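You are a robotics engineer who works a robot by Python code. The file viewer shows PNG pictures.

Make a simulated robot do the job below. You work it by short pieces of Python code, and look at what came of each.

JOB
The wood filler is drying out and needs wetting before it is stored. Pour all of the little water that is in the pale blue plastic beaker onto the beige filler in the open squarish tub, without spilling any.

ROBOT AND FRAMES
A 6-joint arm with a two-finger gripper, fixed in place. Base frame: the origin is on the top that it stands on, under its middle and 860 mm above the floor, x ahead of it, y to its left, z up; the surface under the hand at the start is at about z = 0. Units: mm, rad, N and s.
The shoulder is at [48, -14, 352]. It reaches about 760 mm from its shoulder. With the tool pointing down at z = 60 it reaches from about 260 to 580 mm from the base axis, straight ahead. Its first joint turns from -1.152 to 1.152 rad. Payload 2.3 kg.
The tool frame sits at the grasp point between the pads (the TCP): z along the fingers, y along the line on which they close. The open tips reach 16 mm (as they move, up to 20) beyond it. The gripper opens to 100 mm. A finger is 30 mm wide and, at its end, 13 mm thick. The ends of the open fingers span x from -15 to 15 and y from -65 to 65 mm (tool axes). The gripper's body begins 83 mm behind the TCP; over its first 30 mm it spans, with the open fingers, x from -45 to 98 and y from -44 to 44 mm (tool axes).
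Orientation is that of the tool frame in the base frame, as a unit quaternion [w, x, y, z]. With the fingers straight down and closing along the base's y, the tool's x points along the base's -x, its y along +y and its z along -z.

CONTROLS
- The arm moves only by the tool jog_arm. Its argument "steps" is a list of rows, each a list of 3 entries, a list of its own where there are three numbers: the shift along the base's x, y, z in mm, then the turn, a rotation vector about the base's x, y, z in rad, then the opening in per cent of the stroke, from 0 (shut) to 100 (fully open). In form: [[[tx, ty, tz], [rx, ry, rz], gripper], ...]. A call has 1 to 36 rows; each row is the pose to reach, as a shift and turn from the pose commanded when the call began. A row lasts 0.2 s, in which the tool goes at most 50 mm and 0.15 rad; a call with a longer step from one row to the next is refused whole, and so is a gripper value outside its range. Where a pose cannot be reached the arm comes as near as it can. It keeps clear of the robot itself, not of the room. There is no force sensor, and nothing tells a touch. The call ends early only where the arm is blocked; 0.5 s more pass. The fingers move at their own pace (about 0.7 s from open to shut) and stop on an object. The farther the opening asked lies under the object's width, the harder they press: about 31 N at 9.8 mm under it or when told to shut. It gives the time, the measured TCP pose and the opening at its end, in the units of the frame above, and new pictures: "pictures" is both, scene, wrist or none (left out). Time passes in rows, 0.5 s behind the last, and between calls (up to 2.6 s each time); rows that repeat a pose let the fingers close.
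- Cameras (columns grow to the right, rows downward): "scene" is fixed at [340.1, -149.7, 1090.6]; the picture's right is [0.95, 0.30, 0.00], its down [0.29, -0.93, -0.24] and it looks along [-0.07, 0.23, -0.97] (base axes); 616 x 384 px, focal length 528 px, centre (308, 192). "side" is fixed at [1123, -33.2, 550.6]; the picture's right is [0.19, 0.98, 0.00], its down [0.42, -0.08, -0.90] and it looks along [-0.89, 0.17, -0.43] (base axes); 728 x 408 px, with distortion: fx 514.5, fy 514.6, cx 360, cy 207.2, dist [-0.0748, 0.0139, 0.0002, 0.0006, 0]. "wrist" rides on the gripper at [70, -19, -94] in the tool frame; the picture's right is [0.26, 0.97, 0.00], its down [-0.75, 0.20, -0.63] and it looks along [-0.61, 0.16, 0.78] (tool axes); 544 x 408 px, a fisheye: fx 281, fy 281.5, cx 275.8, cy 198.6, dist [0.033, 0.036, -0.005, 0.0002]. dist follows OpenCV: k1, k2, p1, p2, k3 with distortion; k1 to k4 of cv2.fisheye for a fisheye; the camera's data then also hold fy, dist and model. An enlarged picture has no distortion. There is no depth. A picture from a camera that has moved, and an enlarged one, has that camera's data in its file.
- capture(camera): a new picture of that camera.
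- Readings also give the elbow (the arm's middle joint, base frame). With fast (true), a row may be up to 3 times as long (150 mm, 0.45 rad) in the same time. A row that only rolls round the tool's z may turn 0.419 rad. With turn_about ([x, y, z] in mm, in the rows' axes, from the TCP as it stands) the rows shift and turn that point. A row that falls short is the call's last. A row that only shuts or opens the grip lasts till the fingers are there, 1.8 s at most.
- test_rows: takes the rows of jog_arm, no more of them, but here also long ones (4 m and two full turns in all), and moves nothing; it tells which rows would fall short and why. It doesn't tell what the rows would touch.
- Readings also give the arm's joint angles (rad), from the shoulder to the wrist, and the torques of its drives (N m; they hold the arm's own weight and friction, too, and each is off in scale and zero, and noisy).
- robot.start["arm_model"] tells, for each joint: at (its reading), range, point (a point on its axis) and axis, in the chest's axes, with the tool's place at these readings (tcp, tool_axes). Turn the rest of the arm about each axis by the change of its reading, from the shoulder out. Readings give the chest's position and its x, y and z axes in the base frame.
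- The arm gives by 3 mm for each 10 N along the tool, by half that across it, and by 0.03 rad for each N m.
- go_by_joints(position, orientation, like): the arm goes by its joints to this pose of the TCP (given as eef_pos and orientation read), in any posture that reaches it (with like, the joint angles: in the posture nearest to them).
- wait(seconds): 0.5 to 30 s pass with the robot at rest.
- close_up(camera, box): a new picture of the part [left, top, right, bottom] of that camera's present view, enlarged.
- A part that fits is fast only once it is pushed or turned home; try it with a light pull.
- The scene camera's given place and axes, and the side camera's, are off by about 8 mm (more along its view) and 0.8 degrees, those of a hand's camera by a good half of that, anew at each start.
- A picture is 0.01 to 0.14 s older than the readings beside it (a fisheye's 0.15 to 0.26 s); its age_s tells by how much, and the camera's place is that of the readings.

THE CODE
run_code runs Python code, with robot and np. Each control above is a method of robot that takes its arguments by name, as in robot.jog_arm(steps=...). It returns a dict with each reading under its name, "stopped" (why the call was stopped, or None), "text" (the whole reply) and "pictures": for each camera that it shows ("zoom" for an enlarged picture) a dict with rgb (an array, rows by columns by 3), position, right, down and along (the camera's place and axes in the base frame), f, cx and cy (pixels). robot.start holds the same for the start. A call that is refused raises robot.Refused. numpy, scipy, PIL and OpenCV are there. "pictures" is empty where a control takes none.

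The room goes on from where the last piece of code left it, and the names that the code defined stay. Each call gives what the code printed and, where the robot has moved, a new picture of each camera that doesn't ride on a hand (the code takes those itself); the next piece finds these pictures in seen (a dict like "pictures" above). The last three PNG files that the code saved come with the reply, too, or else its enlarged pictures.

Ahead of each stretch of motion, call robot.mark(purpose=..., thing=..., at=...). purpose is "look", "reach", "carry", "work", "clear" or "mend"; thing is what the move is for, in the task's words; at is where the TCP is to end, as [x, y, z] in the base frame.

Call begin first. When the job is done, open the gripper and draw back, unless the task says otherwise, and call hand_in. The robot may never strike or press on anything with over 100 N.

Request:
begin()

```text
The code runs in /workdir/runs/start0.
time: 0.0
eef_pos: [380.3, -107.0, 416.6]
orientation: [0.0, 0.0, 1.0, 0.0]
width: 100.1
joint angles: [0.276, 0.257, 0.0, 1.435, 0.0, 1.45, -0.276]
joint torques: [0.13, -6.51, 0.09, -2.96, 0.02, 0.03, 0.04]
elbow: [142.5, -42.4, 630.7]
chest position: [-0.3, 0.6, 351.7]
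chest axes: [[1.0, 0.0, 0.0], [0.0, 1.0, 0.0], [0.0, 0.0, 1.0]]
at 0 s; pictures: scene, side
```

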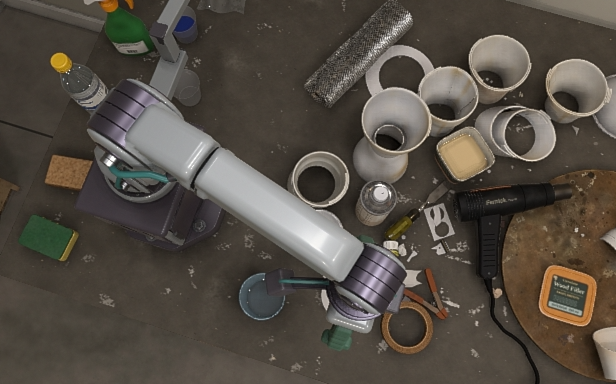

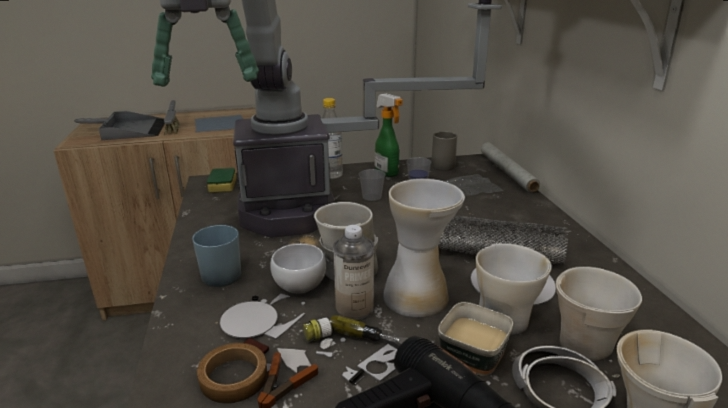

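```python
import json
from PIL import Image
print(robot.start.keys())
for k,v in robot.start.items():
    if k not in('pictures',): print(k, v)
for k,v in robot.start['pictures'].items():
    print(k,{a:b for a,b in v.items() if a!='rgb'})
def save(p,name,s=1):
    im=Image.fromarray(np.asarray(p['rgb']).astype(np.uint8))
    if s!=1: im=im.resize((int(im.width*s),int(im.height*s)),Image.LANCZOS)
    im.save(name)
z1=robot.close_up(camera='scene',box=[215,255,315,335])['pictures']['zoom']; save(z1,'z1.png')
z2=robot.close_up(camera='scene',box=[415,110,515,200])['pictures']['zoom']; save(z2,'z2.png')
z3=robot.close_up(camera='side',box=[165,205,275,300])['pictures']['zoom']; save(z3,'z3.png')
for z in (z1,z2,z3): print(z['rgb'].shape,{a:b for a,b in z.items() if a!='rgb'})
```

```text
dict_keys(['stopped', 'text', 'time', 'eef_pos', 'orientation', 'width', 'joint angles', 'joint torques', 'elbow', 'chest position', 'chest axes', 'pictures', 'arm_model'])
stopped None
text time: 0.0
eef_pos: [380.3, -107.0, 416.6]
orientation: [0.0, 0.0, 1.0, 0.0]
width: 100.1
joint angles: [0.276, 0.257, 0.0, 1.435, 0.0, 1.45, -0.276]
joint torques: [0.13, -6.51, 0.09, -2.96, 0.02, 0.03, 0.04]
elbow: [142.5, -42.4, 630.7]
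chest position: [-0.3, 0.6, 351.7]
chest axes: [[1.0, 0.0, 0.0], [0.0, 1.0, 0.0], [0.0, 0.0, 1.0]]
time 0.0
eef_pos [380.3, -107.0, 416.6]
orientation [0.0, 0.0, 1.0, 0.0]
width 100.1
joint angles [0.276, 0.257, 0.0, 1.435, 0.0, 1.45, -0.276]
joint torques [0.13, -6.51, 0.09, -2.96, 0.02, 0.03, 0.04]
elbow [142.5, -42.4, 630.7]
chest position [-0.3, 0.6, 351.7]
chest axes [[1.0, 0.0, 0.0], [0.0, 1.0, 0.0], [0.0, 0.0, 1.0]]
arm_model {'at': [0.27594, 0.25621, 0.0, 1.43553, 0.0, 1.44985, -0.27594], 'range': [[-1.11701, 1.11701], [-1.46608, 2.05949], [0.0, 0.0], [0.03491, 2.56563], [-2.86234, 2.86234], [-2.00713, 2.00713], [-3.00197, 3.00197]], 'point': [[0.0, 0.0, -112.0], [48.1, -13.6, 0.0], [69.8, -19.8, 86.2], [144.8, -41.0, 280.7], [222.1, -62.9, 297.2], [379.9, -107.6, 277.3], [379.9, -107.6, 214.3]], 'axis': [[0.0, 0.0, -1.0], [0.2724, 0.9622, 0.0], [0.0, 0.0, 0.0], [0.2724, 0.9622, 0.0], [0.9552, -0.2704, -0.1206], [0.2724, 0.9622, 0.0], [0.0001, 0.0, -1.0]], 'slides': [False, False, False, False, False, False, False], 'tcp': [379.9, -107.6, 64.3], 'tool_axes': [[-1.0, -0.0001, -0.0001], [-0.0001, 1.0, 0.0], [0.0001, 0.0, -1.0]]}
scene {'position': array([ 340.1, -149.7, 1090.6]), 'right': array([0.9545, 0.2981, 0.    ]), 'down': array([ 0.2897, -0.9276, -0.236 ]), 'along': array([-0.0704,  0.2252, -0.9718]), 'f': 527.5, 'cx': 308.0, 'cy': 192.0, 'age_s': 0.021}
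wrist {'position': array([ 308.8, -126. ,  510.4]), 'right': array([-0.2581,  0.9661, -0.    ]), 'down': array([0.7504, 0.2006, 0.6297]), 'along': array([ 0.6084,  0.1626, -0.7768]), 'f': 281.0, 'cx': 275.8, 'cy': 198.6, 'fy': 281.5, 'dist': array([ 0.033 ,  0.036 , -0.005 ,  0.0002]), 'model': 'fisheye', 'age_s': 0.237}
side {'position': array([1123. ,  -33.2,  550.6]), 'right': array([0.1911, 0.9816, 0.    ]), 'down': array([ 0.4213, -0.082 , -0.9032]), 'along': array([-0.8865,  0.1726, -0.4292]), 'f': 514.5, 'cx': 360.0, 'cy': 207.2, 'fy': 514.6, 'dist': array([-0.0748,  0.0139,  0.0002,  0.0006,  0.    ]), 'model': 'radial', 'age_s': 0.022}
(384, 616, 3) {'position': array([ 340.1, -149.7, 1090.6]), 'right': array([0.9545, 0.2981, 0.    ]), 'down': array([ 0.2897, -0.9276, -0.236 ]), 'along': array([-0.0704,  0.2252, -0.9718]), 'f': 2532.1, 'cx': 514.4, 'cy': -302.4, 'age_s': 0.021}
(384, 616, 3) {'position': array([ 340.1, -149.7, 1090.6]), 'right': array([0.9545, 0.2981, 0.    ]), 'down': array([ 0.2897, -0.9276, -0.236 ]), 'along': array([-0.0704,  0.2252, -0.9718]), 'f': 2250.7, 'cx': -361.9, 'cy': 349.9, 'age_s': 0.021}
(409, 728, 3) {'position': array([1123. ,  -33.2,  550.6]), 'right': array([0.1911, 0.9816, 0.    ]), 'down': array([ 0.4213, -0.082 , -0.9032]), 'along': array([-0.8865,  0.1726, -0.4292]), 'f': 2185.3, 'cx': 964.7, 'cy': 9.2, 'age_s': 0.022}
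at 0 s; pictures: z1.png, z2.png, z3.png
```

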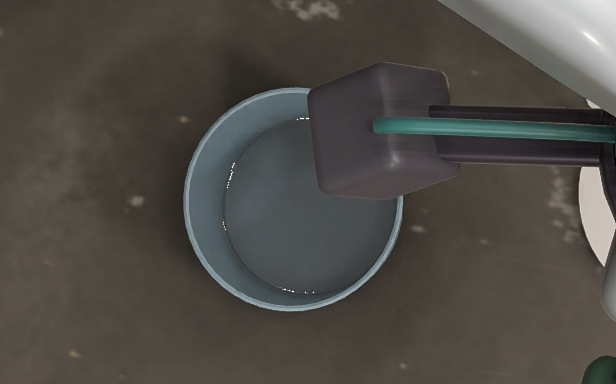

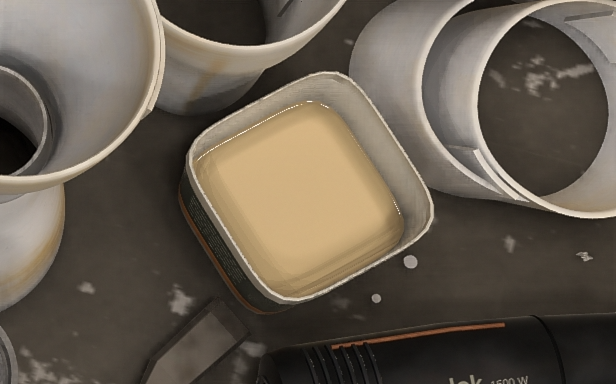

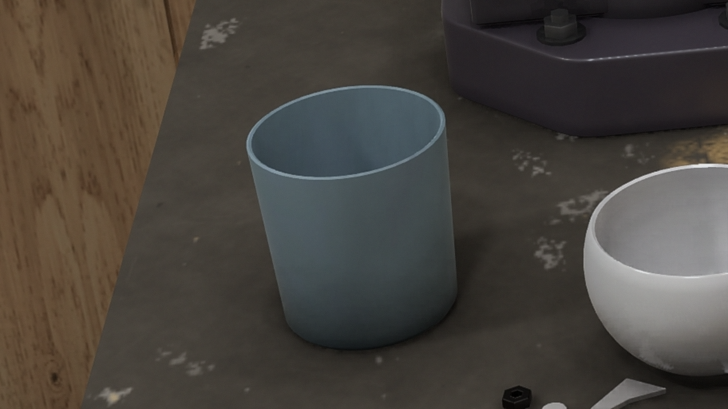

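```python
z4=robot.close_up(camera='side',box=[420,285,540,390])['pictures']['zoom']; save(z4,'z4.png')
z5=robot.close_up(camera='side',box=[280,150,660,408])['pictures']['zoom']; save(z5,'z5.png',1.5)
w0=robot.capture(camera='wrist')['pictures']['wrist']; save(w0,'w0.png',2)
for z in (z4,z5,w0): print(z['rgb'].shape,{a:b for a,b in z.items() if a!='rgb'})
```

```text
(409, 728, 3) {'position': array([1123. ,  -33.2,  550.6]), 'right': array([0.1911, 0.9816, 0.    ]), 'down': array([ 0.4213, -0.082 , -0.9032]), 'along': array([-0.8865,  0.1726, -0.4292]), 'f': 1946.7, 'cx': -96.5, 'cy': -295.1, 'age_s': 0.022}
(409, 728, 3) {'position': array([1123. ,  -33.2,  550.6]), 'right': array([0.1911, 0.9816, 0.    ]), 'down': array([ 0.4213, -0.082 , -0.9032]), 'along': array([-0.8865,  0.1726, -0.4292]), 'f': 788.7, 'cx': 188.0, 'cy': 89.9, 'age_s': 0.022}
(408, 544, 3) {'position': array([ 308.8, -126. ,  510.4]), 'right': array([-0.2581,  0.9661, -0.    ]), 'down': array([0.7504, 0.2006, 0.6297]), 'along': array([ 0.6084,  0.1626, -0.7768]), 'f': 281.0, 'cx': 275.8, 'cy': 198.6, 'fy': 281.5, 'dist': array([ 0.033 ,  0.036 , -0.005 ,  0.0002]), 'model': 'fisheye', 'age_s': 0.237}
at 0 s; pictures: z4.png, z5.png, w0.png
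```

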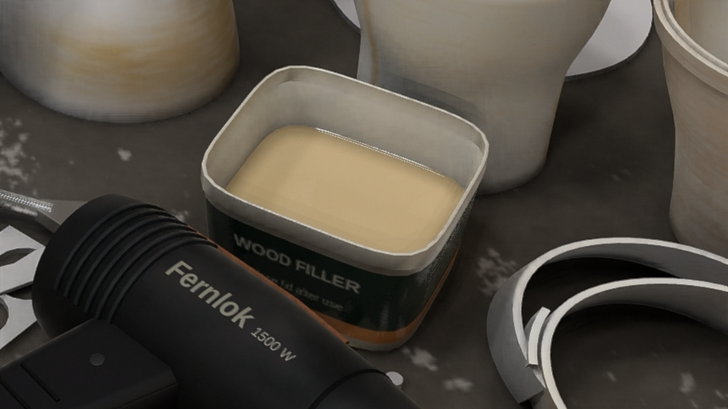

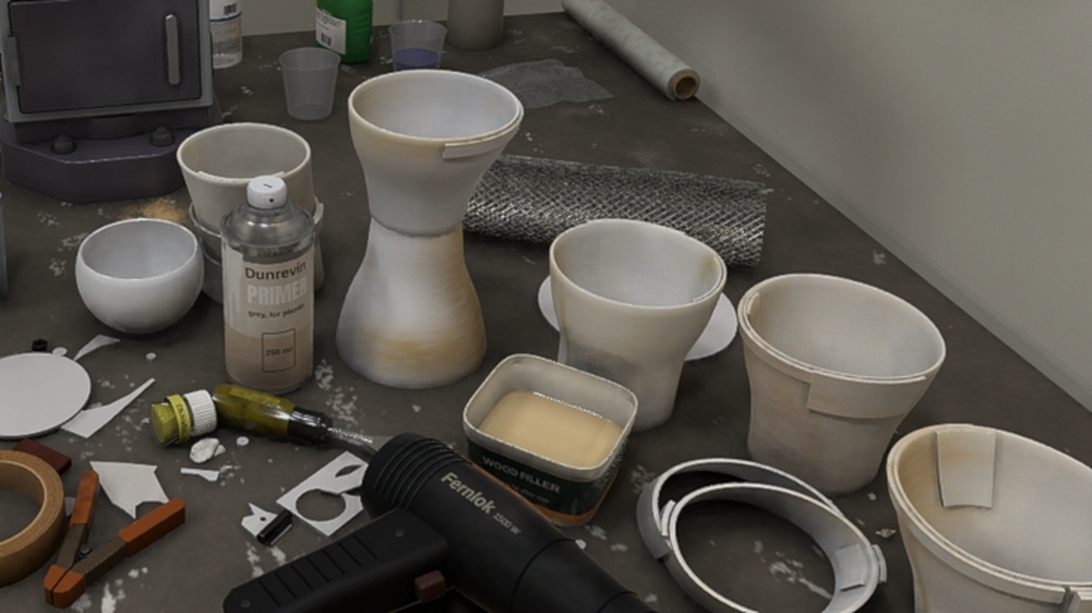

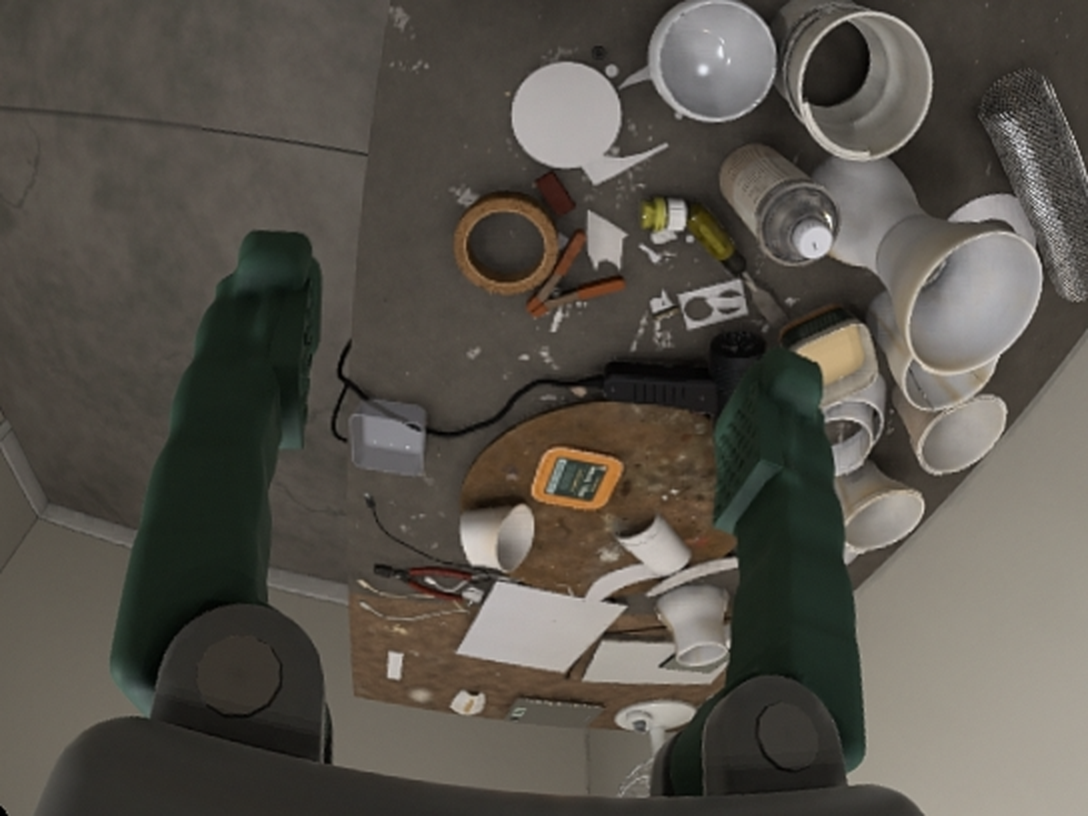

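```python
import cv2
from scipy.optimize import least_squares
from scipy.spatial.transform import Rotation as Rot
np.set_printoptions(precision=1,suppress=True,linewidth=150)
def Rm(p): return np.stack([p['right'],p['down'],p['along']],1)
def ray(p,u,v):
    fx=p['f'];fy=p.get('fy',fx)
    K=np.array([[fx,0,p['cx']],[0,fy,p['cy']],[0,0,1.]])
    pt=np.array([[[u,v]]],float)
    if p.get('model')=='fisheye': x,y=cv2.fisheye.undistortPoints(pt,K,np.array(p['dist'],float).reshape(4,1))[0,0]
    elif p.get('model')=='radial': x,y=cv2.undistortPoints(pt,K,np.array(p['dist'],float))[0,0]
    else: x,y=(u-p['cx'])/fx,(v-p['cy'])/fy
    d=Rm(p)@np.array([x,y,1.]); return d/np.linalg.norm(d)
def proj(p,P):
    P=np.atleast_2d(np.array(P,float)); c=(P-p['position'])@Rm(p)
    fx=p['f'];fy=p.get('fy',fx)
    if p.get('model')=='fisheye':
        r=np.hypot(c[:,0],c[:,1]); th=np.arctan2(r,c[:,2]); k=p['dist']
        td=th*(1+k[0]*th**2+k[1]*th**4+k[2]*th**6+k[3]*th**8)
        x=c[:,0]/np.maximum(r,1e-9)*td;y=c[:,1]/np.maximum(r,1e-9)*td
    else:
        x=c[:,0]/c[:,2];y=c[:,1]/c[:,2]
        if p.get('model')=='radial':
            k1,k2,p1,p2,k3=p['dist'];r2=x*x+y*y;s=1+k1*r2+k2*r2**2+k3*r2**3
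            x,y=x*s+2*p1*x*y+p2*(r2+2*x*x),y*s+p1*(r2+2*y*y)+2*p2*x*y
    return np.stack([fx*x+p['cx'],fy*y+p['cy']],1)
def onz(p,u,v,z):
    d=ray(p,u,v);o=np.array(p['position']);return o+d*(z-o[2])/d[2]
def tri(*obs):
    A=np.zeros((3,3));b=np.zeros(3)
    for p,u,v in obs:
        d=ray(p,u,v);M=np.eye(3)-np.outer(d,d);A+=M;b+=M@p['position']
    X=np.linalg.solve(A,b)
    res=[np.linalg.norm(np.cross(X-p['position'],ray(p,u,v))) for p,u,v in obs]
    return X,np.array(res)
def circ(c,r,n=180):
    a=np.linspace(0,2*np.pi,n,endpoint=False);return np.stack([c[0]+r*np.cos(a),c[1]+r*np.sin(a),np.full(n,c[2])],1)
def fitcirc(obs,x0):
    def f(x):
        out=[]
        for p,pts in obs:
            for u,v in pts:
                P=onz(p,u,v,x[2]); out.append(np.hypot(P[0]-x[0],P[1]-x[1])-x[3])
        return out
    s=least_squares(f,x0);return s.x,np.abs(s.fun).max()
S=robot.start['pictures']['scene'];D=robot.start['pictures']['side']
rim1=[(184,200),(294,311),(403,205),(295,87),(216,121),(216,279),(371,279)]
rim3=[(247,143),(446,115),(360,86),(330,179),(280,104),(420,94),(400,167),(270,170)]
print('beaker rim',fitcirc([(z1,rim1),(z3,rim3)],[230,-130,90,40]))
for z in (80,90,100):
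    print(z,fitcirc([(z1,rim1)],[230,-130,z,40])[0] if 0 else '',onz(z1,294,199,z),onz(z3,346,132,z))
print('beaker base', onz(z3,350,349,0),onz(z3,287,318,0),onz(z3,457,290,0))
# tub corners
print('tub',[tri((z2,*a),(z4,*b)) for a,b in [((188,153),(288,66)),((340,72),(485,136)),((433,218),(421,258)),((288,303),(203,177))]])
print('can top',tri((S,378,193),(D,353,231),(w0,812/2,241/2)))
print('tall pot',tri((S,396,119),(D,427,195),(w0,970/2,297/2)))
print('pot2',tri((S,448,95),(D,513,263)))
print('pot3',tri((S,499,63),(D,600,290)))
print('pot0',tri((S,318,180),(D,343,215),(w0,865/2,85/2)))
print('tape',tri((S,407,328),(D,232,364),(w0,506/2,244/2)))
print('bowl',tri((D,298,256),(w0,712/2,60/2)))
print('disc',tri((D,249,319),(w0,566/2,115/2)))
```

```text
beaker rim (array([ 245.8, -136. ,   92. ,   42.7]), np.float64(2.8152113419662257))
80  [ 244.7 -134.2   80. ] [ 223.9 -141.    80. ]
90  [ 245.7 -134.4   90. ] [ 243.  -138.7   90. ]
100  [ 246.6 -134.6  100. ] [ 262.1 -136.4  100. ]
beaker base [ 277.5 -145.6    0. ] [ 246.7 -175.     0. ] [237.6 -99.8   0. ]
tub [(array([488.6, 258.4,  60.1]), array([2.5, 2.5])), (array([548.5, 319.5,  60.5]), array([3.4, 3.4])), (array([608.8, 263.1,  58.5]), array([1.7, 1.7])), (array([551.8, 199.4,  60.9]), array([2.9, 2.9]))]
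can top (array([397.4,  97. , 156.3]), array([6.5, 1.2, 6.7]))
tall pot (array([384.2, 224.3, 199.8]), array([ 8.1,  4.7, 10. ]))
pot2 (array([475.8, 346.9, 115.2]), array([2.1, 2.1]))
pot3 (array([560. , 452.6, 104.2]), array([1.7, 1.7]))
pot0 (array([283.2,  97.3, 128.8]), array([4. , 2.4, 6.1]))
tape (array([ 526.2, -108.8,   24.8]), array([3.9, 1.6, 4.6]))
bowl (array([311.3,   4.6,  68. ]), array([5.7, 5.7]))
disc (array([396.6, -86.9,   5.5]), array([2.7, 2.7]))
at 0 s; pictures: none, as the robot has not moved
```

```python
def tiles(cam,boxes):
    return [robot.close_up(camera=cam,box=list(b))['pictures']['zoom'] for b in boxes]
ST=tiles('scene',[(x,y,x+154,y+96) for x in (154,270,385,462) for y in (20,105,195,288)])
DT=tiles('side',[(x,y,x+182,y+102) for x in (130,270,410,546) for y in (150,230,306)])
WT=tiles('wrist',[(x,y,x+160,y+120) for x in (170,280,384) for y in (0,90,170)])
X0,X1,Y0,Y1=130,760,-260,480
def ortho(ps,z=0,res=1.0,ext=None):
    x0,x1,y0,y1=ext or (X0,X1,Y0,Y1)
    xs=np.arange(x0,x1,res);ys=np.arange(y1,y0,-res)
    G=np.stack(list(np.meshgrid(xs,ys))+[np.full((len(ys),len(xs)),z)],-1).reshape(-1,3)
    out=np.zeros((len(ys),len(xs),3),np.uint8);best=np.zeros((len(ys),len(xs)))
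    for p in ps:
        uv=proj(p,G).reshape(len(ys),len(xs),2).astype(np.float32)
        h,w=p['rgb'].shape[:2]
        m=np.minimum(np.minimum(uv[...,0],w-1-uv[...,0]),np.minimum(uv[...,1],h-1-uv[...,1]))
        m[(((G-p['position'])@p['along'])<1).reshape(m.shape)]=-1
        im=cv2.remap(np.asarray(p['rgb'],np.uint8),uv[...,0],uv[...,1],cv2.INTER_LINEAR)
        k=m>best;out[k]=im[k];best[k]=m[k]
    return out
for n,T in (('oS',ST),('oD',DT),('oW',WT)):
    o=ortho(T,res=0.7);Image.fromarray(np.clip(o*1.4,0,255).astype(np.uint8)).save(n+'.png')
print({a:b for a,b in WT[0].items() if a!='rgb'})
```

```text
{'position': array([ 308.8, -126. ,  510.4]), 'right': array([-0.3,  1. , -0. ]), 'down': array([0.8, 0.2, 0.6]), 'along': array([ 0.6,  0.2, -0.8]), 'f': 789.1, 'cx': 363.6, 'cy': 725.7, 'age_s': 0.237}
at 0 s; pictures: oS.png, oD.png, oW.png
```

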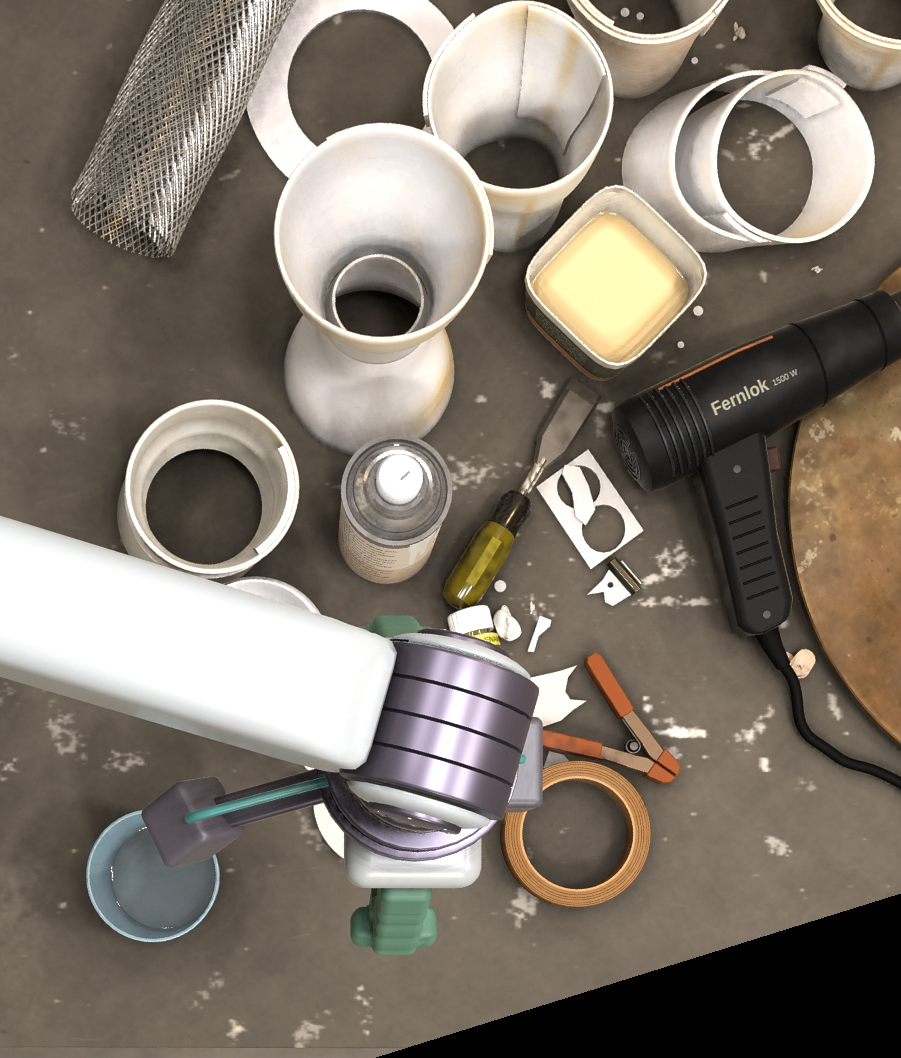

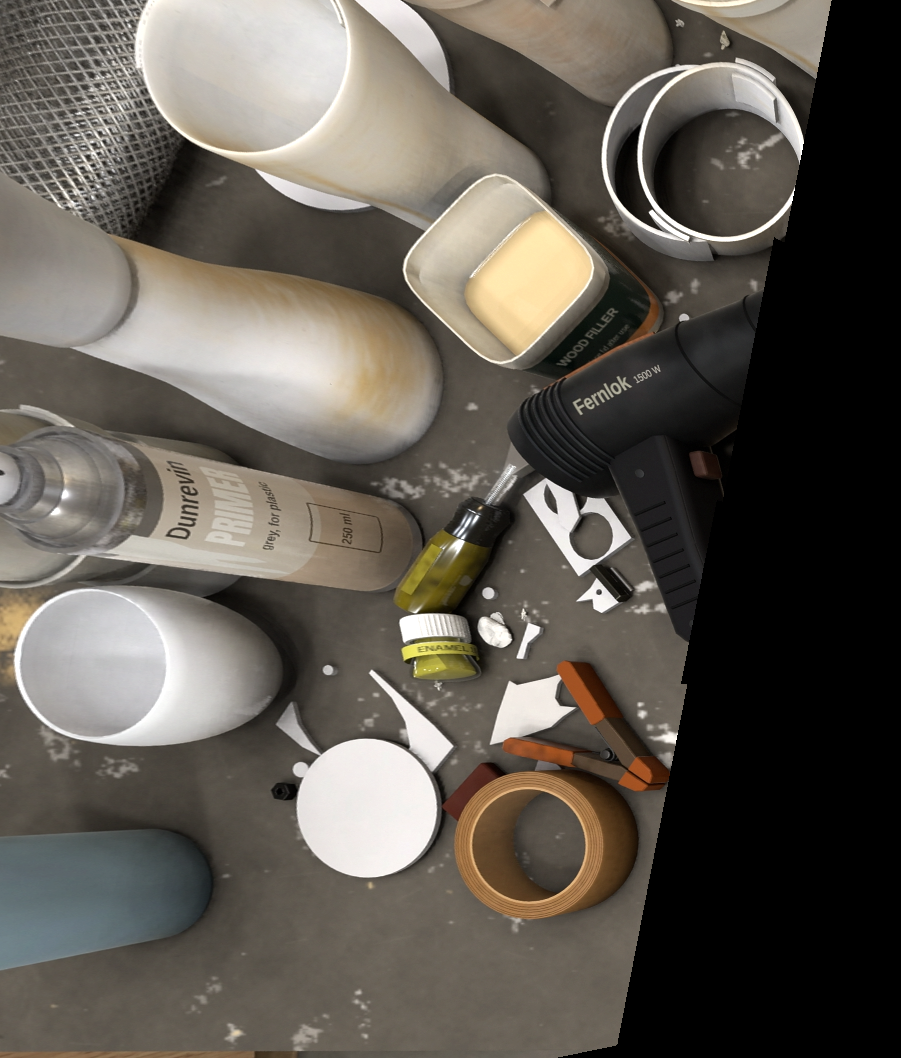

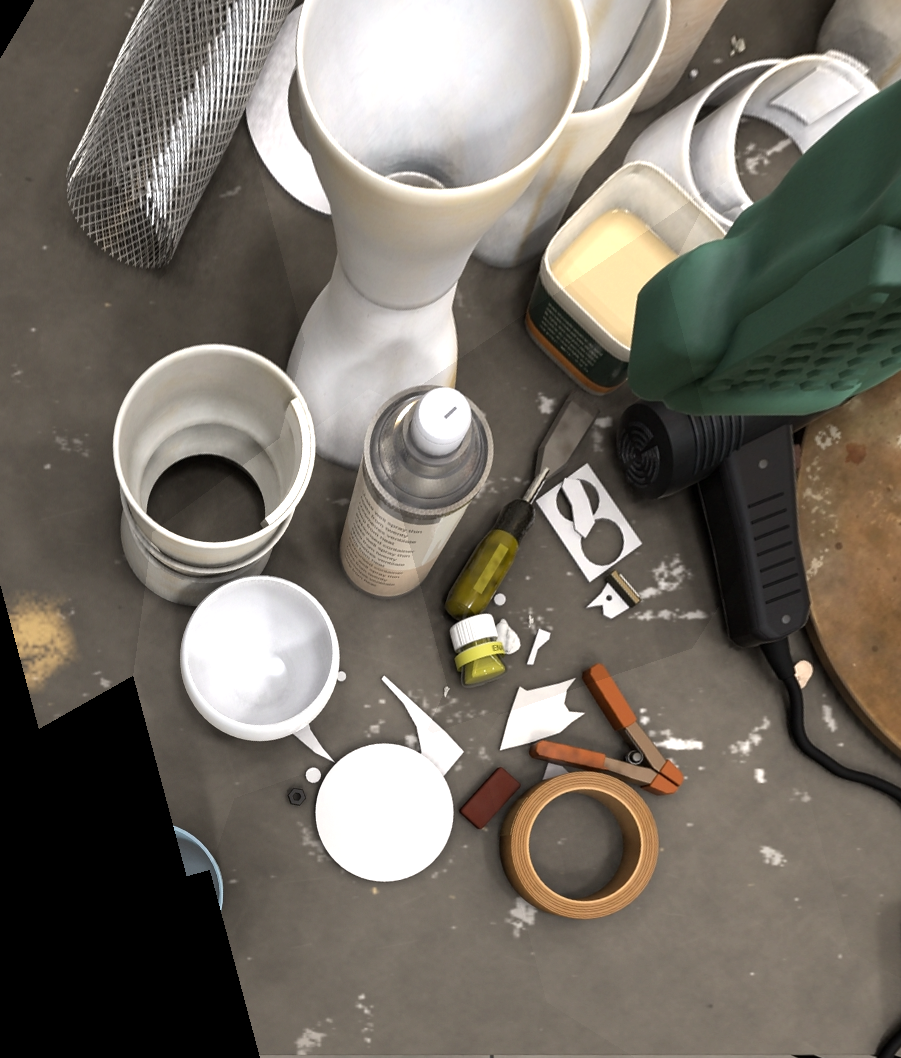

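```python
def o2w(u,v,res=0.7): return np.array([X0+u*res,Y1-v*res,0.])
cams={'S':S,'D':D,'W':w0}
oS,oD,oW=[ortho(T,res=0.7) for T in (ST,DT,WT)]
marks=[dict(S=(500,586),D=(489,594),W=(500,599)),dict(S=(305,1032),D=(305,1036),W=(310,1042)),dict(S=(521,907),W=(521,914)),
dict(S=(589,450),W=(586,464)),dict(S=(588,569),D=(580,577),W=(589,582)),dict(S=(643,529),D=(631,536),W=(642,541)),dict(S=(539,487),D=(524,496),W=(537,501)),
dict(S=(578,667),W=(576,679)),dict(S=(586,702),D=(574,709),W=(585,714)),dict(S=(739,31),D=(725,40),W=(738,44)),dict(S=(698,311),D=(684,318)),dict(S=(235,1028),D=(234,1032)),
dict(D=(301,770),W=(313,775)),dict(D=(370,670),W=(383,676)),dict(S=(232,178),D=(219,181),W=(233,191)),dict(S=(548,391),W=(546,404)),dict(S=(695,60),W=(693,73)),dict(S=(70,430),W=(70,445))]
zf=robot.close_up(camera='side',box=[130,0,290,100])['pictures']['zoom']; save(zf,'zf.png',1.5)
zr=robot.close_up(camera='side',box=[490,310,650,408])['pictures']['zoom']; save(zr,'zr.png')
zs=robot.close_up(camera='scene',box=[255,255,405,360])['pictures']['zoom']; save(zs,'zs.png',1.5)
tcp=np.array(robot.start['eef_pos'])
for sx in(-15,15):
  for y in(-65,-50,50,65):
    P=tcp+[sx,y,-16]; print(sx,y,proj(zf,P)*1.5,proj(zs,P)*1.5,proj(w0,P)*2)
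```

```text
-15 -65 [[257.1 514.9]] [[417.1 486.4]] [[283.1 233.3]]
-15 -50 [[323.1 512.4]] [[436.1 421.8]] [[346.6 245.2]]
-15 50 [[751.1 496. ]] [[558.1   7.5]] [[765.  344.2]]
-15 65 [[813.6 493.6]] [[575.7 -52.3]] [[813.8 358.2]]
15 -65 [[236.3 542. ]] [[542.6 527. ]] [[284.  343.2]]
15 -50 [[304.9 539.3]] [[561.1 462.1]] [[340.2 354.9]]
15 50 [[749.5 521.6]] [[679.3  45.2]] [[714.3 432.5]]
15 65 [[814.3 519. ]] [[696.4 -15. ]] [[760.4 442.1]]
at 0 s; pictures: zf.png, zr.png, zs.png
```

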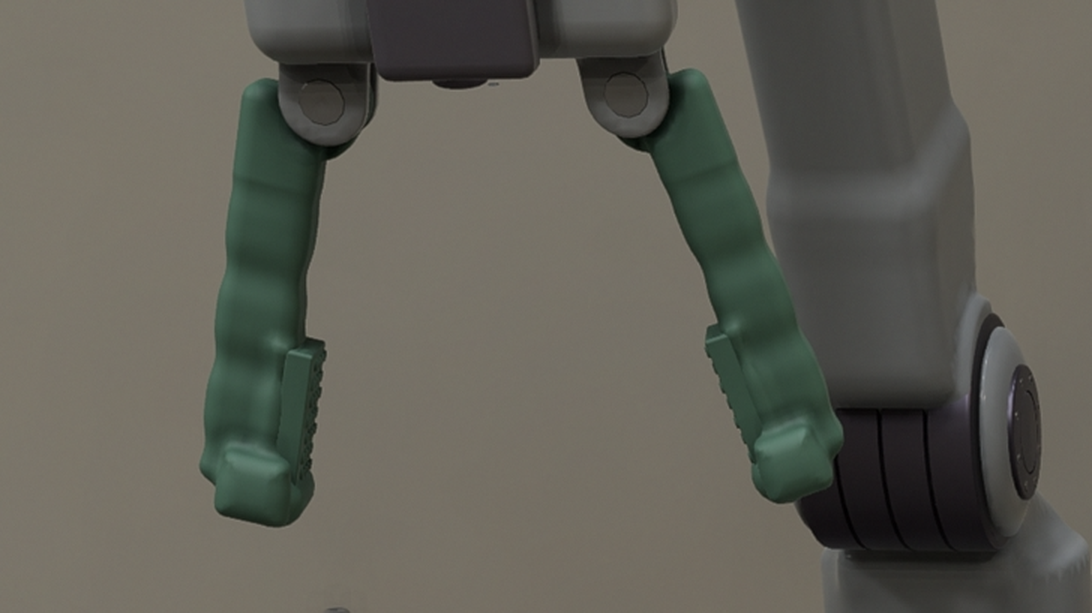

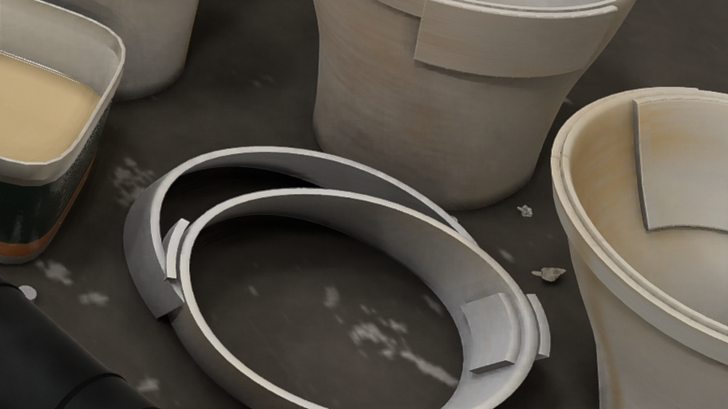

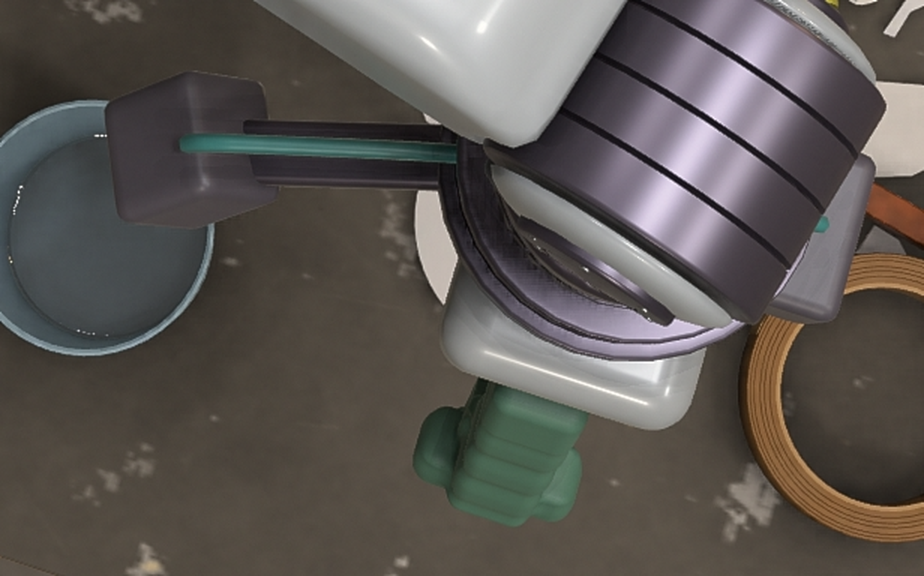

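```python
def adj(p,d):
    q=dict(p);R=Rot.from_rotvec(d[3:6]).as_matrix()
    q['position']=np.array(p['position'])+d[:3]
    for k in('right','down','along'): q[k]=R@np.array(p[k])
    return q
obs=[(i,c,proj(cams[c],o2w(*uv))[0]) for i,m in enumerate(marks) for c,uv in m.items()]
P0=np.array([np.mean([o2w(*uv) for uv in m.values()],0) for m in marks])
sig={'S':(6,0.011),'D':(6,0.011),'W':(3.5,0.006)}
def f(x):
    C={c:adj(cams[c],x[6*i:6*i+6]) for i,c in enumerate('SDW')};P=x[18:].reshape(-1,3);r=[]
    for i,c,uv in obs: r+=list((proj(C[c],P[i])[0]-uv)/0.6)
    for i,c in enumerate('SDW'): r+=list(x[6*i:6*i+3]/sig[c][0])+list(x[6*i+3:6*i+6]/sig[c][1])
    r+=list((P[:,2]-1)/1.5)
    # finger tip midpoint in the side picture, finger in scene picture
    r+=list((proj(adj(zf,x[6:12]),tcp+[15,0,-16])[0]*1.5-[526,515])/[6,12])
    r+=list((proj(adj(zs,x[0:6]),tcp+[0,-68,-5])[0]*1.5-[490,497])/[8,20])
    return np.array(r)
s=least_squares(f,np.r_[np.zeros(18),P0.ravel()],loss='soft_l1')
dS,dD,dW=s.x[:6],s.x[6:12],s.x[12:18]
np.set_printoptions(precision=3)
print(dS,dD,dW,np.sqrt(np.mean(s.fun**2)),s.fun[-4:])
np.set_printoptions(precision=1)
aS=lambda p:adj(p,dS);aD=lambda p:adj(p,dD);aW=lambda p:adj(p,dW)
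print('beaker rim',fitcirc([(aS(z1),rim1),(aD(z3),rim3)],[230,-130,90,40]))
print('beaker base', onz(aD(z3),350,349,0),onz(aD(z3),287,318,0),onz(aD(z3),457,290,0))
for z in (5,10,15,20,25): print('water',z,onz(aS(z1),311.5,205.5,z),onz(aS(z1),224,205.5,z))
print('tub',[tri((aS(z2),*a),(aD(z4),*b)) for a,b in [((188,153),(288,66)),((340,72),(485,136)),((433,218),(421,258)),((288,303),(203,177))]])
print('can top',tri((aS(S),378,193),(aD(D),353,231),(aW(w0),812/2,241/2)))
print('tall pot',tri((aS(S),396,119),(aD(D),427,195),(aW(w0),970/2,297/2)))
print('pot2',tri((aS(S),448,95),(aD(D),513,263)))
def t2(a,b): return tri((aS(S),*proj(S,o2w(*a))[0]),(aD(D),*proj(D,o2w(*b))[0]))
print('ring tabs',t2((820,68),(755,62)),t2((720,215),(655,215)),t2((796,155),(722,152)))
print('gun',t2((740,393),(602,397)),t2((737,468),(640,473)))
ims=[]
for z in (60,):
    ims=[ortho([a(p) for p in T],z=z,res=0.4,ext=(440,680,140,400)) for a,T in((aS,ST),(aD,DT))]
Image.fromarray(np.hstack(ims)).save('o60.png')
```

```text
[ 1.036 -3.01  -7.307 -0.003  0.002  0.001] [ 0.666  2.634 -0.722 -0.008 -0.001  0.001] [-1.632  2.591  0.37  -0.003  0.002 -0.002] 0.39094634333876577 [ 0.373  0.916 -0.23   0.222]
beaker rim (array([ 245.2, -140.4,   90.3,   42.7]), np.float64(2.0610816722675267))
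beaker base [ 279.8 -148.5    0. ] [ 248.8 -178.     0. ] [ 240.6 -102.8    0. ]
water 5 [ 244.8 -140.3    5. ] [ 209.9 -151.2    5. ]
water 10 [ 245.3 -140.4   10. ] [ 210.5 -151.2   10. ]
water 15 [ 245.7 -140.4   15. ] [ 211.2 -151.2   15. ]
water 20 [ 246.2 -140.5   20. ] [ 211.8 -151.3   20. ]
water 25 [ 246.6 -140.5   25. ] [ 212.4 -151.3   25. ]
tub [(array([487.1, 254.3,  53.8]), array([0.5, 0.5])), (array([547.1, 315.5,  53.8]), array([0.2, 0.2])), (array([607.2, 259.2,  51.9]), array([1.5, 1.5])), (array([550.1, 195.3,  54.8]), array([0.1, 0.1]))]
can top (array([396.1,  94.6, 153.9]), array([3.1, 0.7, 3.3]))
tall pot (array([383.2, 221.5, 197.2]), array([3. , 3.5, 5.6]))
pot2 (array([474.6, 343. , 108.6]), array([1.1, 1.1]))
ring tabs (array([688.6, 404.6,  30.4]), array([0., 0.])) (array([621.6, 305.7,  29.5]), array([0.4, 0.4])) (array([670.8, 343.1,  35.2]), array([0.6, 0.6]))
gun (array([624.6, 172.1,  67.3]), array([1.7, 1.7])) (array([628.5, 130.4,  47.5]), array([0.1, 0.1]))
at 0 s; pictures: o60.png
```

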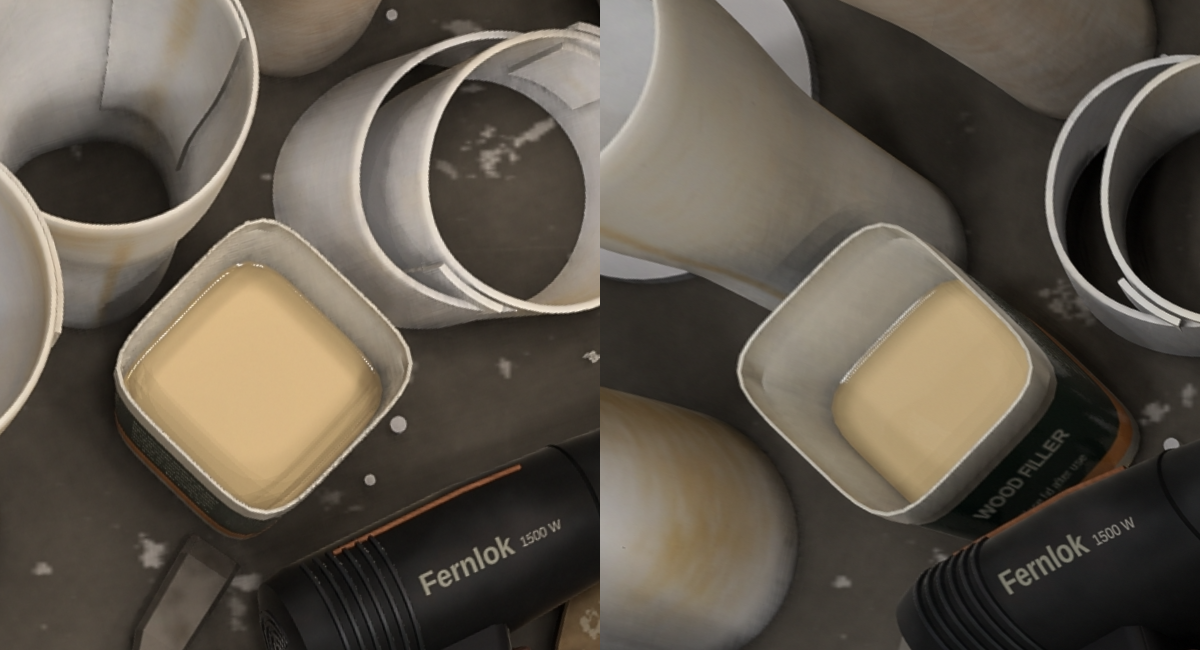

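```python
AM=robot.start['arm_model'];CH=np.array(robot.start['chest position'])
JI=[0,1,3,4,5,6]
AX=np.array(AM['axis'],float)[JI];AX/=np.linalg.norm(AX,axis=1)[:,None]
PT=np.array(AM['point'],float)[JI]+CH;Q0=np.array(AM['at'])[JI];RG=np.array(AM['range'])[JI]
T0=np.array(AM['tcp'])+CH;R0=np.diag([-1.,1,-1])
def rod(a,t):
    K=np.array([[0,-a[2],a[1]],[a[2],0,-a[0]],[-a[1],a[0],0]]);return np.eye(3)+np.sin(t)*K+(1-np.cos(t))*K@K
def fk(q):
    R=np.eye(3);t=np.zeros(3);pts=[];axs=[]
    for i in range(6):
        pts.append(R@PT[i]+t);axs.append(R@AX[i])
        Ri=rod(AX[i],q[i]-Q0[i]);t=t+R@(PT[i]-Ri@PT[i]);R=R@Ri
    return R@T0+t,R@R0,np.array(pts),np.array(axs)
def ik(p,R,q,n=60):
    q=np.array(q,float)
    for _ in range(n):
        P,Rc,pts,axs=fk(q);e=np.r_[(p-P)/200,Rot.from_matrix(R@Rc.T).as_rotvec()]
        if np.linalg.norm(e)<1e-4:break
        J=np.vstack([np.cross(axs,P-pts).T/200,axs.T]);dq=J.T@np.linalg.solve(J@J.T+1e-3*np.eye(6),e)
        q=np.clip(q+dq*min(1,0.4/np.abs(dq).max()),RG[:,0],RG[:,1])
    return q,np.linalg.norm(e)
def box(x,y,z,n=(3,3,3)): return np.stack(np.meshgrid(np.linspace(*x,n[0]),np.linspace(*y,n[1]),np.linspace(*z,n[2])),-1).reshape(-1,3)
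def cyl(r,zs,n=16): return np.array([[r*np.cos(a),r*np.sin(a),z] for z in zs for a in np.linspace(0,2*np.pi,n,endpoint=False)])
G={'fing':np.vstack([box((-15,15),(40,60),(-85,18),(2,2,8)),box((-15,15),(-60,-40),(-85,18),(2,2,8))]),
 'body':np.vstack([box((-30,30),(-50,50),(-135,-83),(3,5,3)),box((-50,-25),(-20,20),(-125,-80))]),
 'cam':np.vstack([box((55,105),(-48,2),(-130,-82)),box((30,90),(-30,0),(-150,-120))]),
 'wrist':np.vstack([cyl(48,(-135,-160,-185)),cyl(62,(-190,-213,-240))])}
OB={'tall':(383,222,63,201),'pot2':(475,343,58,111),'pot3':(560,448,60,104),'can':(396,94,30,157),'pot0':(283,95,56,128),'tub':(547.5,256,58,55),'rings':(655,345,62,45),'bowl':(310,2,48,68),'tape':(526,-111,52,25),'base':(0,0,150,250),'pot4':(720,445,60,110)}
CAPS={'gun':((570,163,35),(740,235,35),35),'gunh':((625,150,28),(660,40,20),22)}
def dist(P,skip=()):
    o={}
    for k,(x,y,r,h) in OB.items():
        if k in skip: continue
        a=np.hypot(P[:,0]-x,P[:,1]-y)-r;b=P[:,2]-h
        o[k]=np.min(np.where((a>0)|(b>0),np.hypot(np.maximum(a,0),np.maximum(b,0)),np.maximum(a,b)))
    for k,(A,B,r) in CAPS.items():
        A=np.array(A,float);B=np.array(B,float);t=np.clip((P-A)@(B-A)/((B-A)@(B-A)),0,1)
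        o[k]=np.min(np.linalg.norm(P-A-t[:,None]*(B-A),axis=1))-r
    if 'table' not in skip: o['table']=P[:,2].min()
    return o
HB=91.;RR=42.3;RB=38.
BK=np.vstack([cyl(RB+(RR-RB)*z/HB,(z,),24) for z in np.linspace(0,HB,7)])
def Rz(a): return rod([0,0,1],a)
def Ry(a): return rod([0,1,0],a)
def grasp(phi):  # tool axes in beaker frame (approach along +x)
    z=np.array([np.cos(phi),0,-np.sin(phi)]);x=np.array([np.sin(phi),0,np.cos(phi)]);return np.stack([x,np.cross(z,x),z],1)
def pourpose(th,al,psi,lip,phi,hg):
    Rb=Rz(al)@Ry(th)@Rz(-psi)
    o=lip-Rb@np.array([RR*np.cos(psi),RR*np.sin(psi),HB])
    return o,Rb,o+Rb@[0,0,hg],Rb@grasp(phi)
def clear(o,Rb,p,R,q=None,skip=()):
    res={}
    parts={k:v@R.T+p for k,v in G.items()}
    if o is not None: parts['bk']=BK@Rb.T+o
    for k,P in parts.items():
        for kk,v in dist(P,skip).items(): res[k+'-'+kk]=v
    if q is not None:
        pts=fk(q)[2];P=pts[3]+np.linspace(0,1,8)[:,None]*(pts[4]-pts[3])
        for kk,v in dist(P,skip).items(): res['fore-'+kk]=v-55
    return res
TUB=np.array([547.5,256,54.]);d2=np.radians
out=[]
for phi in (15,25,35,45):
 for al in range(90,221,15):
  for psi in (0,20,40,60,80,100):
    dv=np.array([np.cos(d2(al)),np.sin(d2(al)),0]);q=np.array([-0.3,0.8,1.5,0.5,-0.8,0]);worst=(1e9,'');ok=True;qs=[]
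    for th,lz in((45,115),(68,98),(90,88),(112,88)):
        o,Rb,p,R=pourpose(d2(th),d2(al),d2(psi),np.r_[(TUB-12*dv)[:2],lz],d2(phi),50)
        q,e=ik(p,R,q,40)
        if e>0.01: ok=False;break
        c=clear(o,Rb,p,R,q);k=min(c,key=c.get);qs.append(q)
        if c[k]<worst[0]:worst=(c[k],k,th)
    if ok: out.append((round(worst[0],1),phi,al,psi,worst[1:],np.round(qs[0],2).tolist(),np.round(qs[-1],2).tolist()))
for o_ in sorted(out,reverse=True)[:30]:print(o_)
```

```text
(np.float64(-10.0), 15, 90, 20, ('bk-gun', 45), [-0.18, 1.06, 1.46, 1.2, 0.43, 0.86], [-0.63, 1.51, 0.33, -0.73, 1.44, 2.33])
(np.float64(-10.2), 15, 90, 40, ('bk-gun', 45), [-0.26, 1.03, 1.74, -0.41, -0.43, 2.65], [-0.67, 1.25, 1.1, 1.94, -1.01, -0.14])
(np.float64(-11.1), 15, 120, 20, ('bk-gun', 45), [-0.13, 1.4, 0.64, 0.68, 1.06, 1.03], [-0.59, 1.17, 1.12, -1.03, 0.78, 2.36])
(np.float64(-11.2), 15, 105, 20, ('bk-gun', 45), [-0.14, 1.18, 1.15, 0.88, 0.7, 0.97], [-0.62, 1.28, 0.87, -0.86, 1.05, 2.37])
(np.float64(-19.1), 25, 120, 40, ('body-tall', 112), [-0.19, 1.13, 1.31, 1.23, 0.4, 0.56], [-0.63, 1.18, 1.43, 1.31, -0.83, 0.15])
(np.float64(-20.4), 15, 120, 40, ('body-tall', 112), [-0.13, 1.19, 1.27, 1.38, 0.6, 0.37], [-0.57, 1.09, 1.52, 1.19, -0.63, 0.21])
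(np.float64(-22.7), 25, 135, 40, ('wrist-tall', 112), [-0.16, 1.26, 0.99, 0.91, 0.68, 0.7], [-0.56, 1.13, 1.58, 0.85, -0.74, 0.38])
(np.float64(-24.4), 25, 105, 40, ('cam-pot2', 112), [-0.25, 1.05, 1.53, 1.93, 0.22, 0.11], [-0.68, 1.26, 1.19, 1.69, -1.0, -0.06])
(np.float64(-24.4), 25, 90, 40, ('cam-pot2', 112), [-0.33, 1.0, 1.67, 0.03, -0.19, 2.29], [-0.7, 1.41, 0.81, 1.97, -1.25, -0.24])
(np.float64(-24.8), 15, 165, 100, ('fore-can', 112), [-0.11, 1.61, 0.93, -1.01, -1.15, 2.87], [-0.12, 1.74, 0.81, -0.96, -1.49, 1.73])
(np.float64(-30.1), 25, 165, 60, ('cam-tall', 112), [-0.13, 1.65, 0.26, 0.98, 1.09, 0.62], [-0.27, 1.24, 1.59, 2.67, 1.03, -2.02])
(np.float64(-35.5), 35, 90, 60, ('cam-pot2', 112), [-0.49, 1.06, 1.64, 1.09, -0.51, 1.57], [-0.75, 1.57, 0.77, 1.65, -1.42, 0.13])
(np.float64(-38.0), 25, 90, 60, ('body-tall', 90), [-0.44, 1.07, 1.77, 0.56, -0.63, 2.04], [-0.73, 1.39, 1.12, 1.55, -1.23, 0.33])
(np.float64(-39.3), 15, 90, 60, ('body-tall', 90), [-0.39, 1.11, 1.84, 0.23, -0.83, 2.29], [-0.7, 1.26, 1.36, 1.4, -1.06, 0.49])
(np.float64(-40.8), 15, 105, 60, ('wrist-tall', 112), [-0.26, 1.13, 1.76, -0.23, -0.76, 2.41], [-0.63, 1.2, 1.58, 0.98, -0.99, 0.71])
(np.float64(-42.3), 25, 105, 60, ('fore-tall', 112), [-0.33, 1.08, 1.73, 0.06, -0.57, 2.22], [-0.68, 1.29, 1.41, 1.19, -1.11, 0.57])
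(np.float64(-43.4), 35, 150, 100, ('wrist-tall', 112), [-0.28, 1.31, 1.5, -0.24, -0.94, 2.4], [-0.34, 1.66, 1.24, -0.17, -1.69, 1.38])
(np.float64(-45.9), 15, 120, 60, ('wrist-tall', 112), [-0.17, 1.18, 1.57, -0.75, -0.7, 2.65], [-0.53, 1.17, 1.7, 0.54, -0.97, 0.88])
(np.float64(-46.0), 15, 135, 80, ('fore-can', 90), [-0.16, 1.32, 1.48, -0.65, -0.98, 2.54], [-0.34, 1.35, 1.65, -0.14, -1.37, 1.18])
(np.float64(-46.1), 35, 150, 40, ('wrist-tall', 112), [-0.21, 1.36, 0.7, 0.61, 0.82, 0.83], [-0.53, 1.18, 1.62, 0.55, -0.89, 0.51])
(np.float64(-46.6), 35, 105, 60, ('cam-pot2', 112), [-0.39, 1.06, 1.65, 0.56, -0.4, 1.81], [-0.72, 1.41, 1.19, 1.35, -1.25, 0.42])
(np.float64(-46.7), 45, 105, 40, ('cam-pot2', 112), [-0.38, 1.07, 1.36, 2.54, -0.3, -0.41], [-0.73, 1.62, 0.56, 1.76, -1.42, -0.31])
(np.float64(-47.0), 35, 180, 100, ('fore-can', 112), [-0.16, 1.47, 1.02, -1.16, -0.89, 2.95], [-0.17, 1.8, 0.77, -0.79, -1.53, 1.77])
(np.float64(-48.2), 45, 165, 80, ('wrist-tall', 112), [-0.23, 1.25, 1.25, -1.11, -0.48, 2.83], [-0.34, 1.51, 1.43, -0.18, -1.52, 1.21])
(np.float64(-48.5), 45, 105, 60, ('cam-pot2', 112), [-0.45, 1.08, 1.52, 1.34, -0.38, 1.08], [-0.74, 1.57, 0.88, 1.47, -1.4, 0.24])
(np.float64(-48.8), 45, 180, 60, ('fore-can', 112), [-0.22, 1.47, 0.54, 0.81, 0.85, 0.53], [-0.29, 1.37, 1.52, 2.76, 1.27, -2.11])
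(np.float64(-48.8), 25, 165, 100, ('fore-can', 112), [-0.16, 1.47, 1.17, -0.86, -1.02, 2.74], [-0.17, 1.71, 0.98, -0.73, -1.55, 1.59])
(np.float64(-49.8), 45, 165, 100, ('fore-can', 112), [-0.27, 1.29, 1.39, -0.48, -0.72, 2.5], [-0.32, 1.71, 1.13, -0.25, -1.66, 1.49])
(np.float64(-50.4), 45, 120, 60, ('fore-tall', 90), [-0.38, 1.09, 1.49, 0.84, -0.21, 1.31], [-0.69, 1.45, 1.24, 1.15, -1.3, 0.52])
(np.float64(-51.3), 35, 90, 80, ('cam-pot2', 112), [-0.59, 1.19, 1.57, 1.2, -0.85, 1.78], [-0.74, 1.64, 0.85, 1.36, -1.52, 0.53])
at 0 s; pictures: none, as the robot has not moved
```

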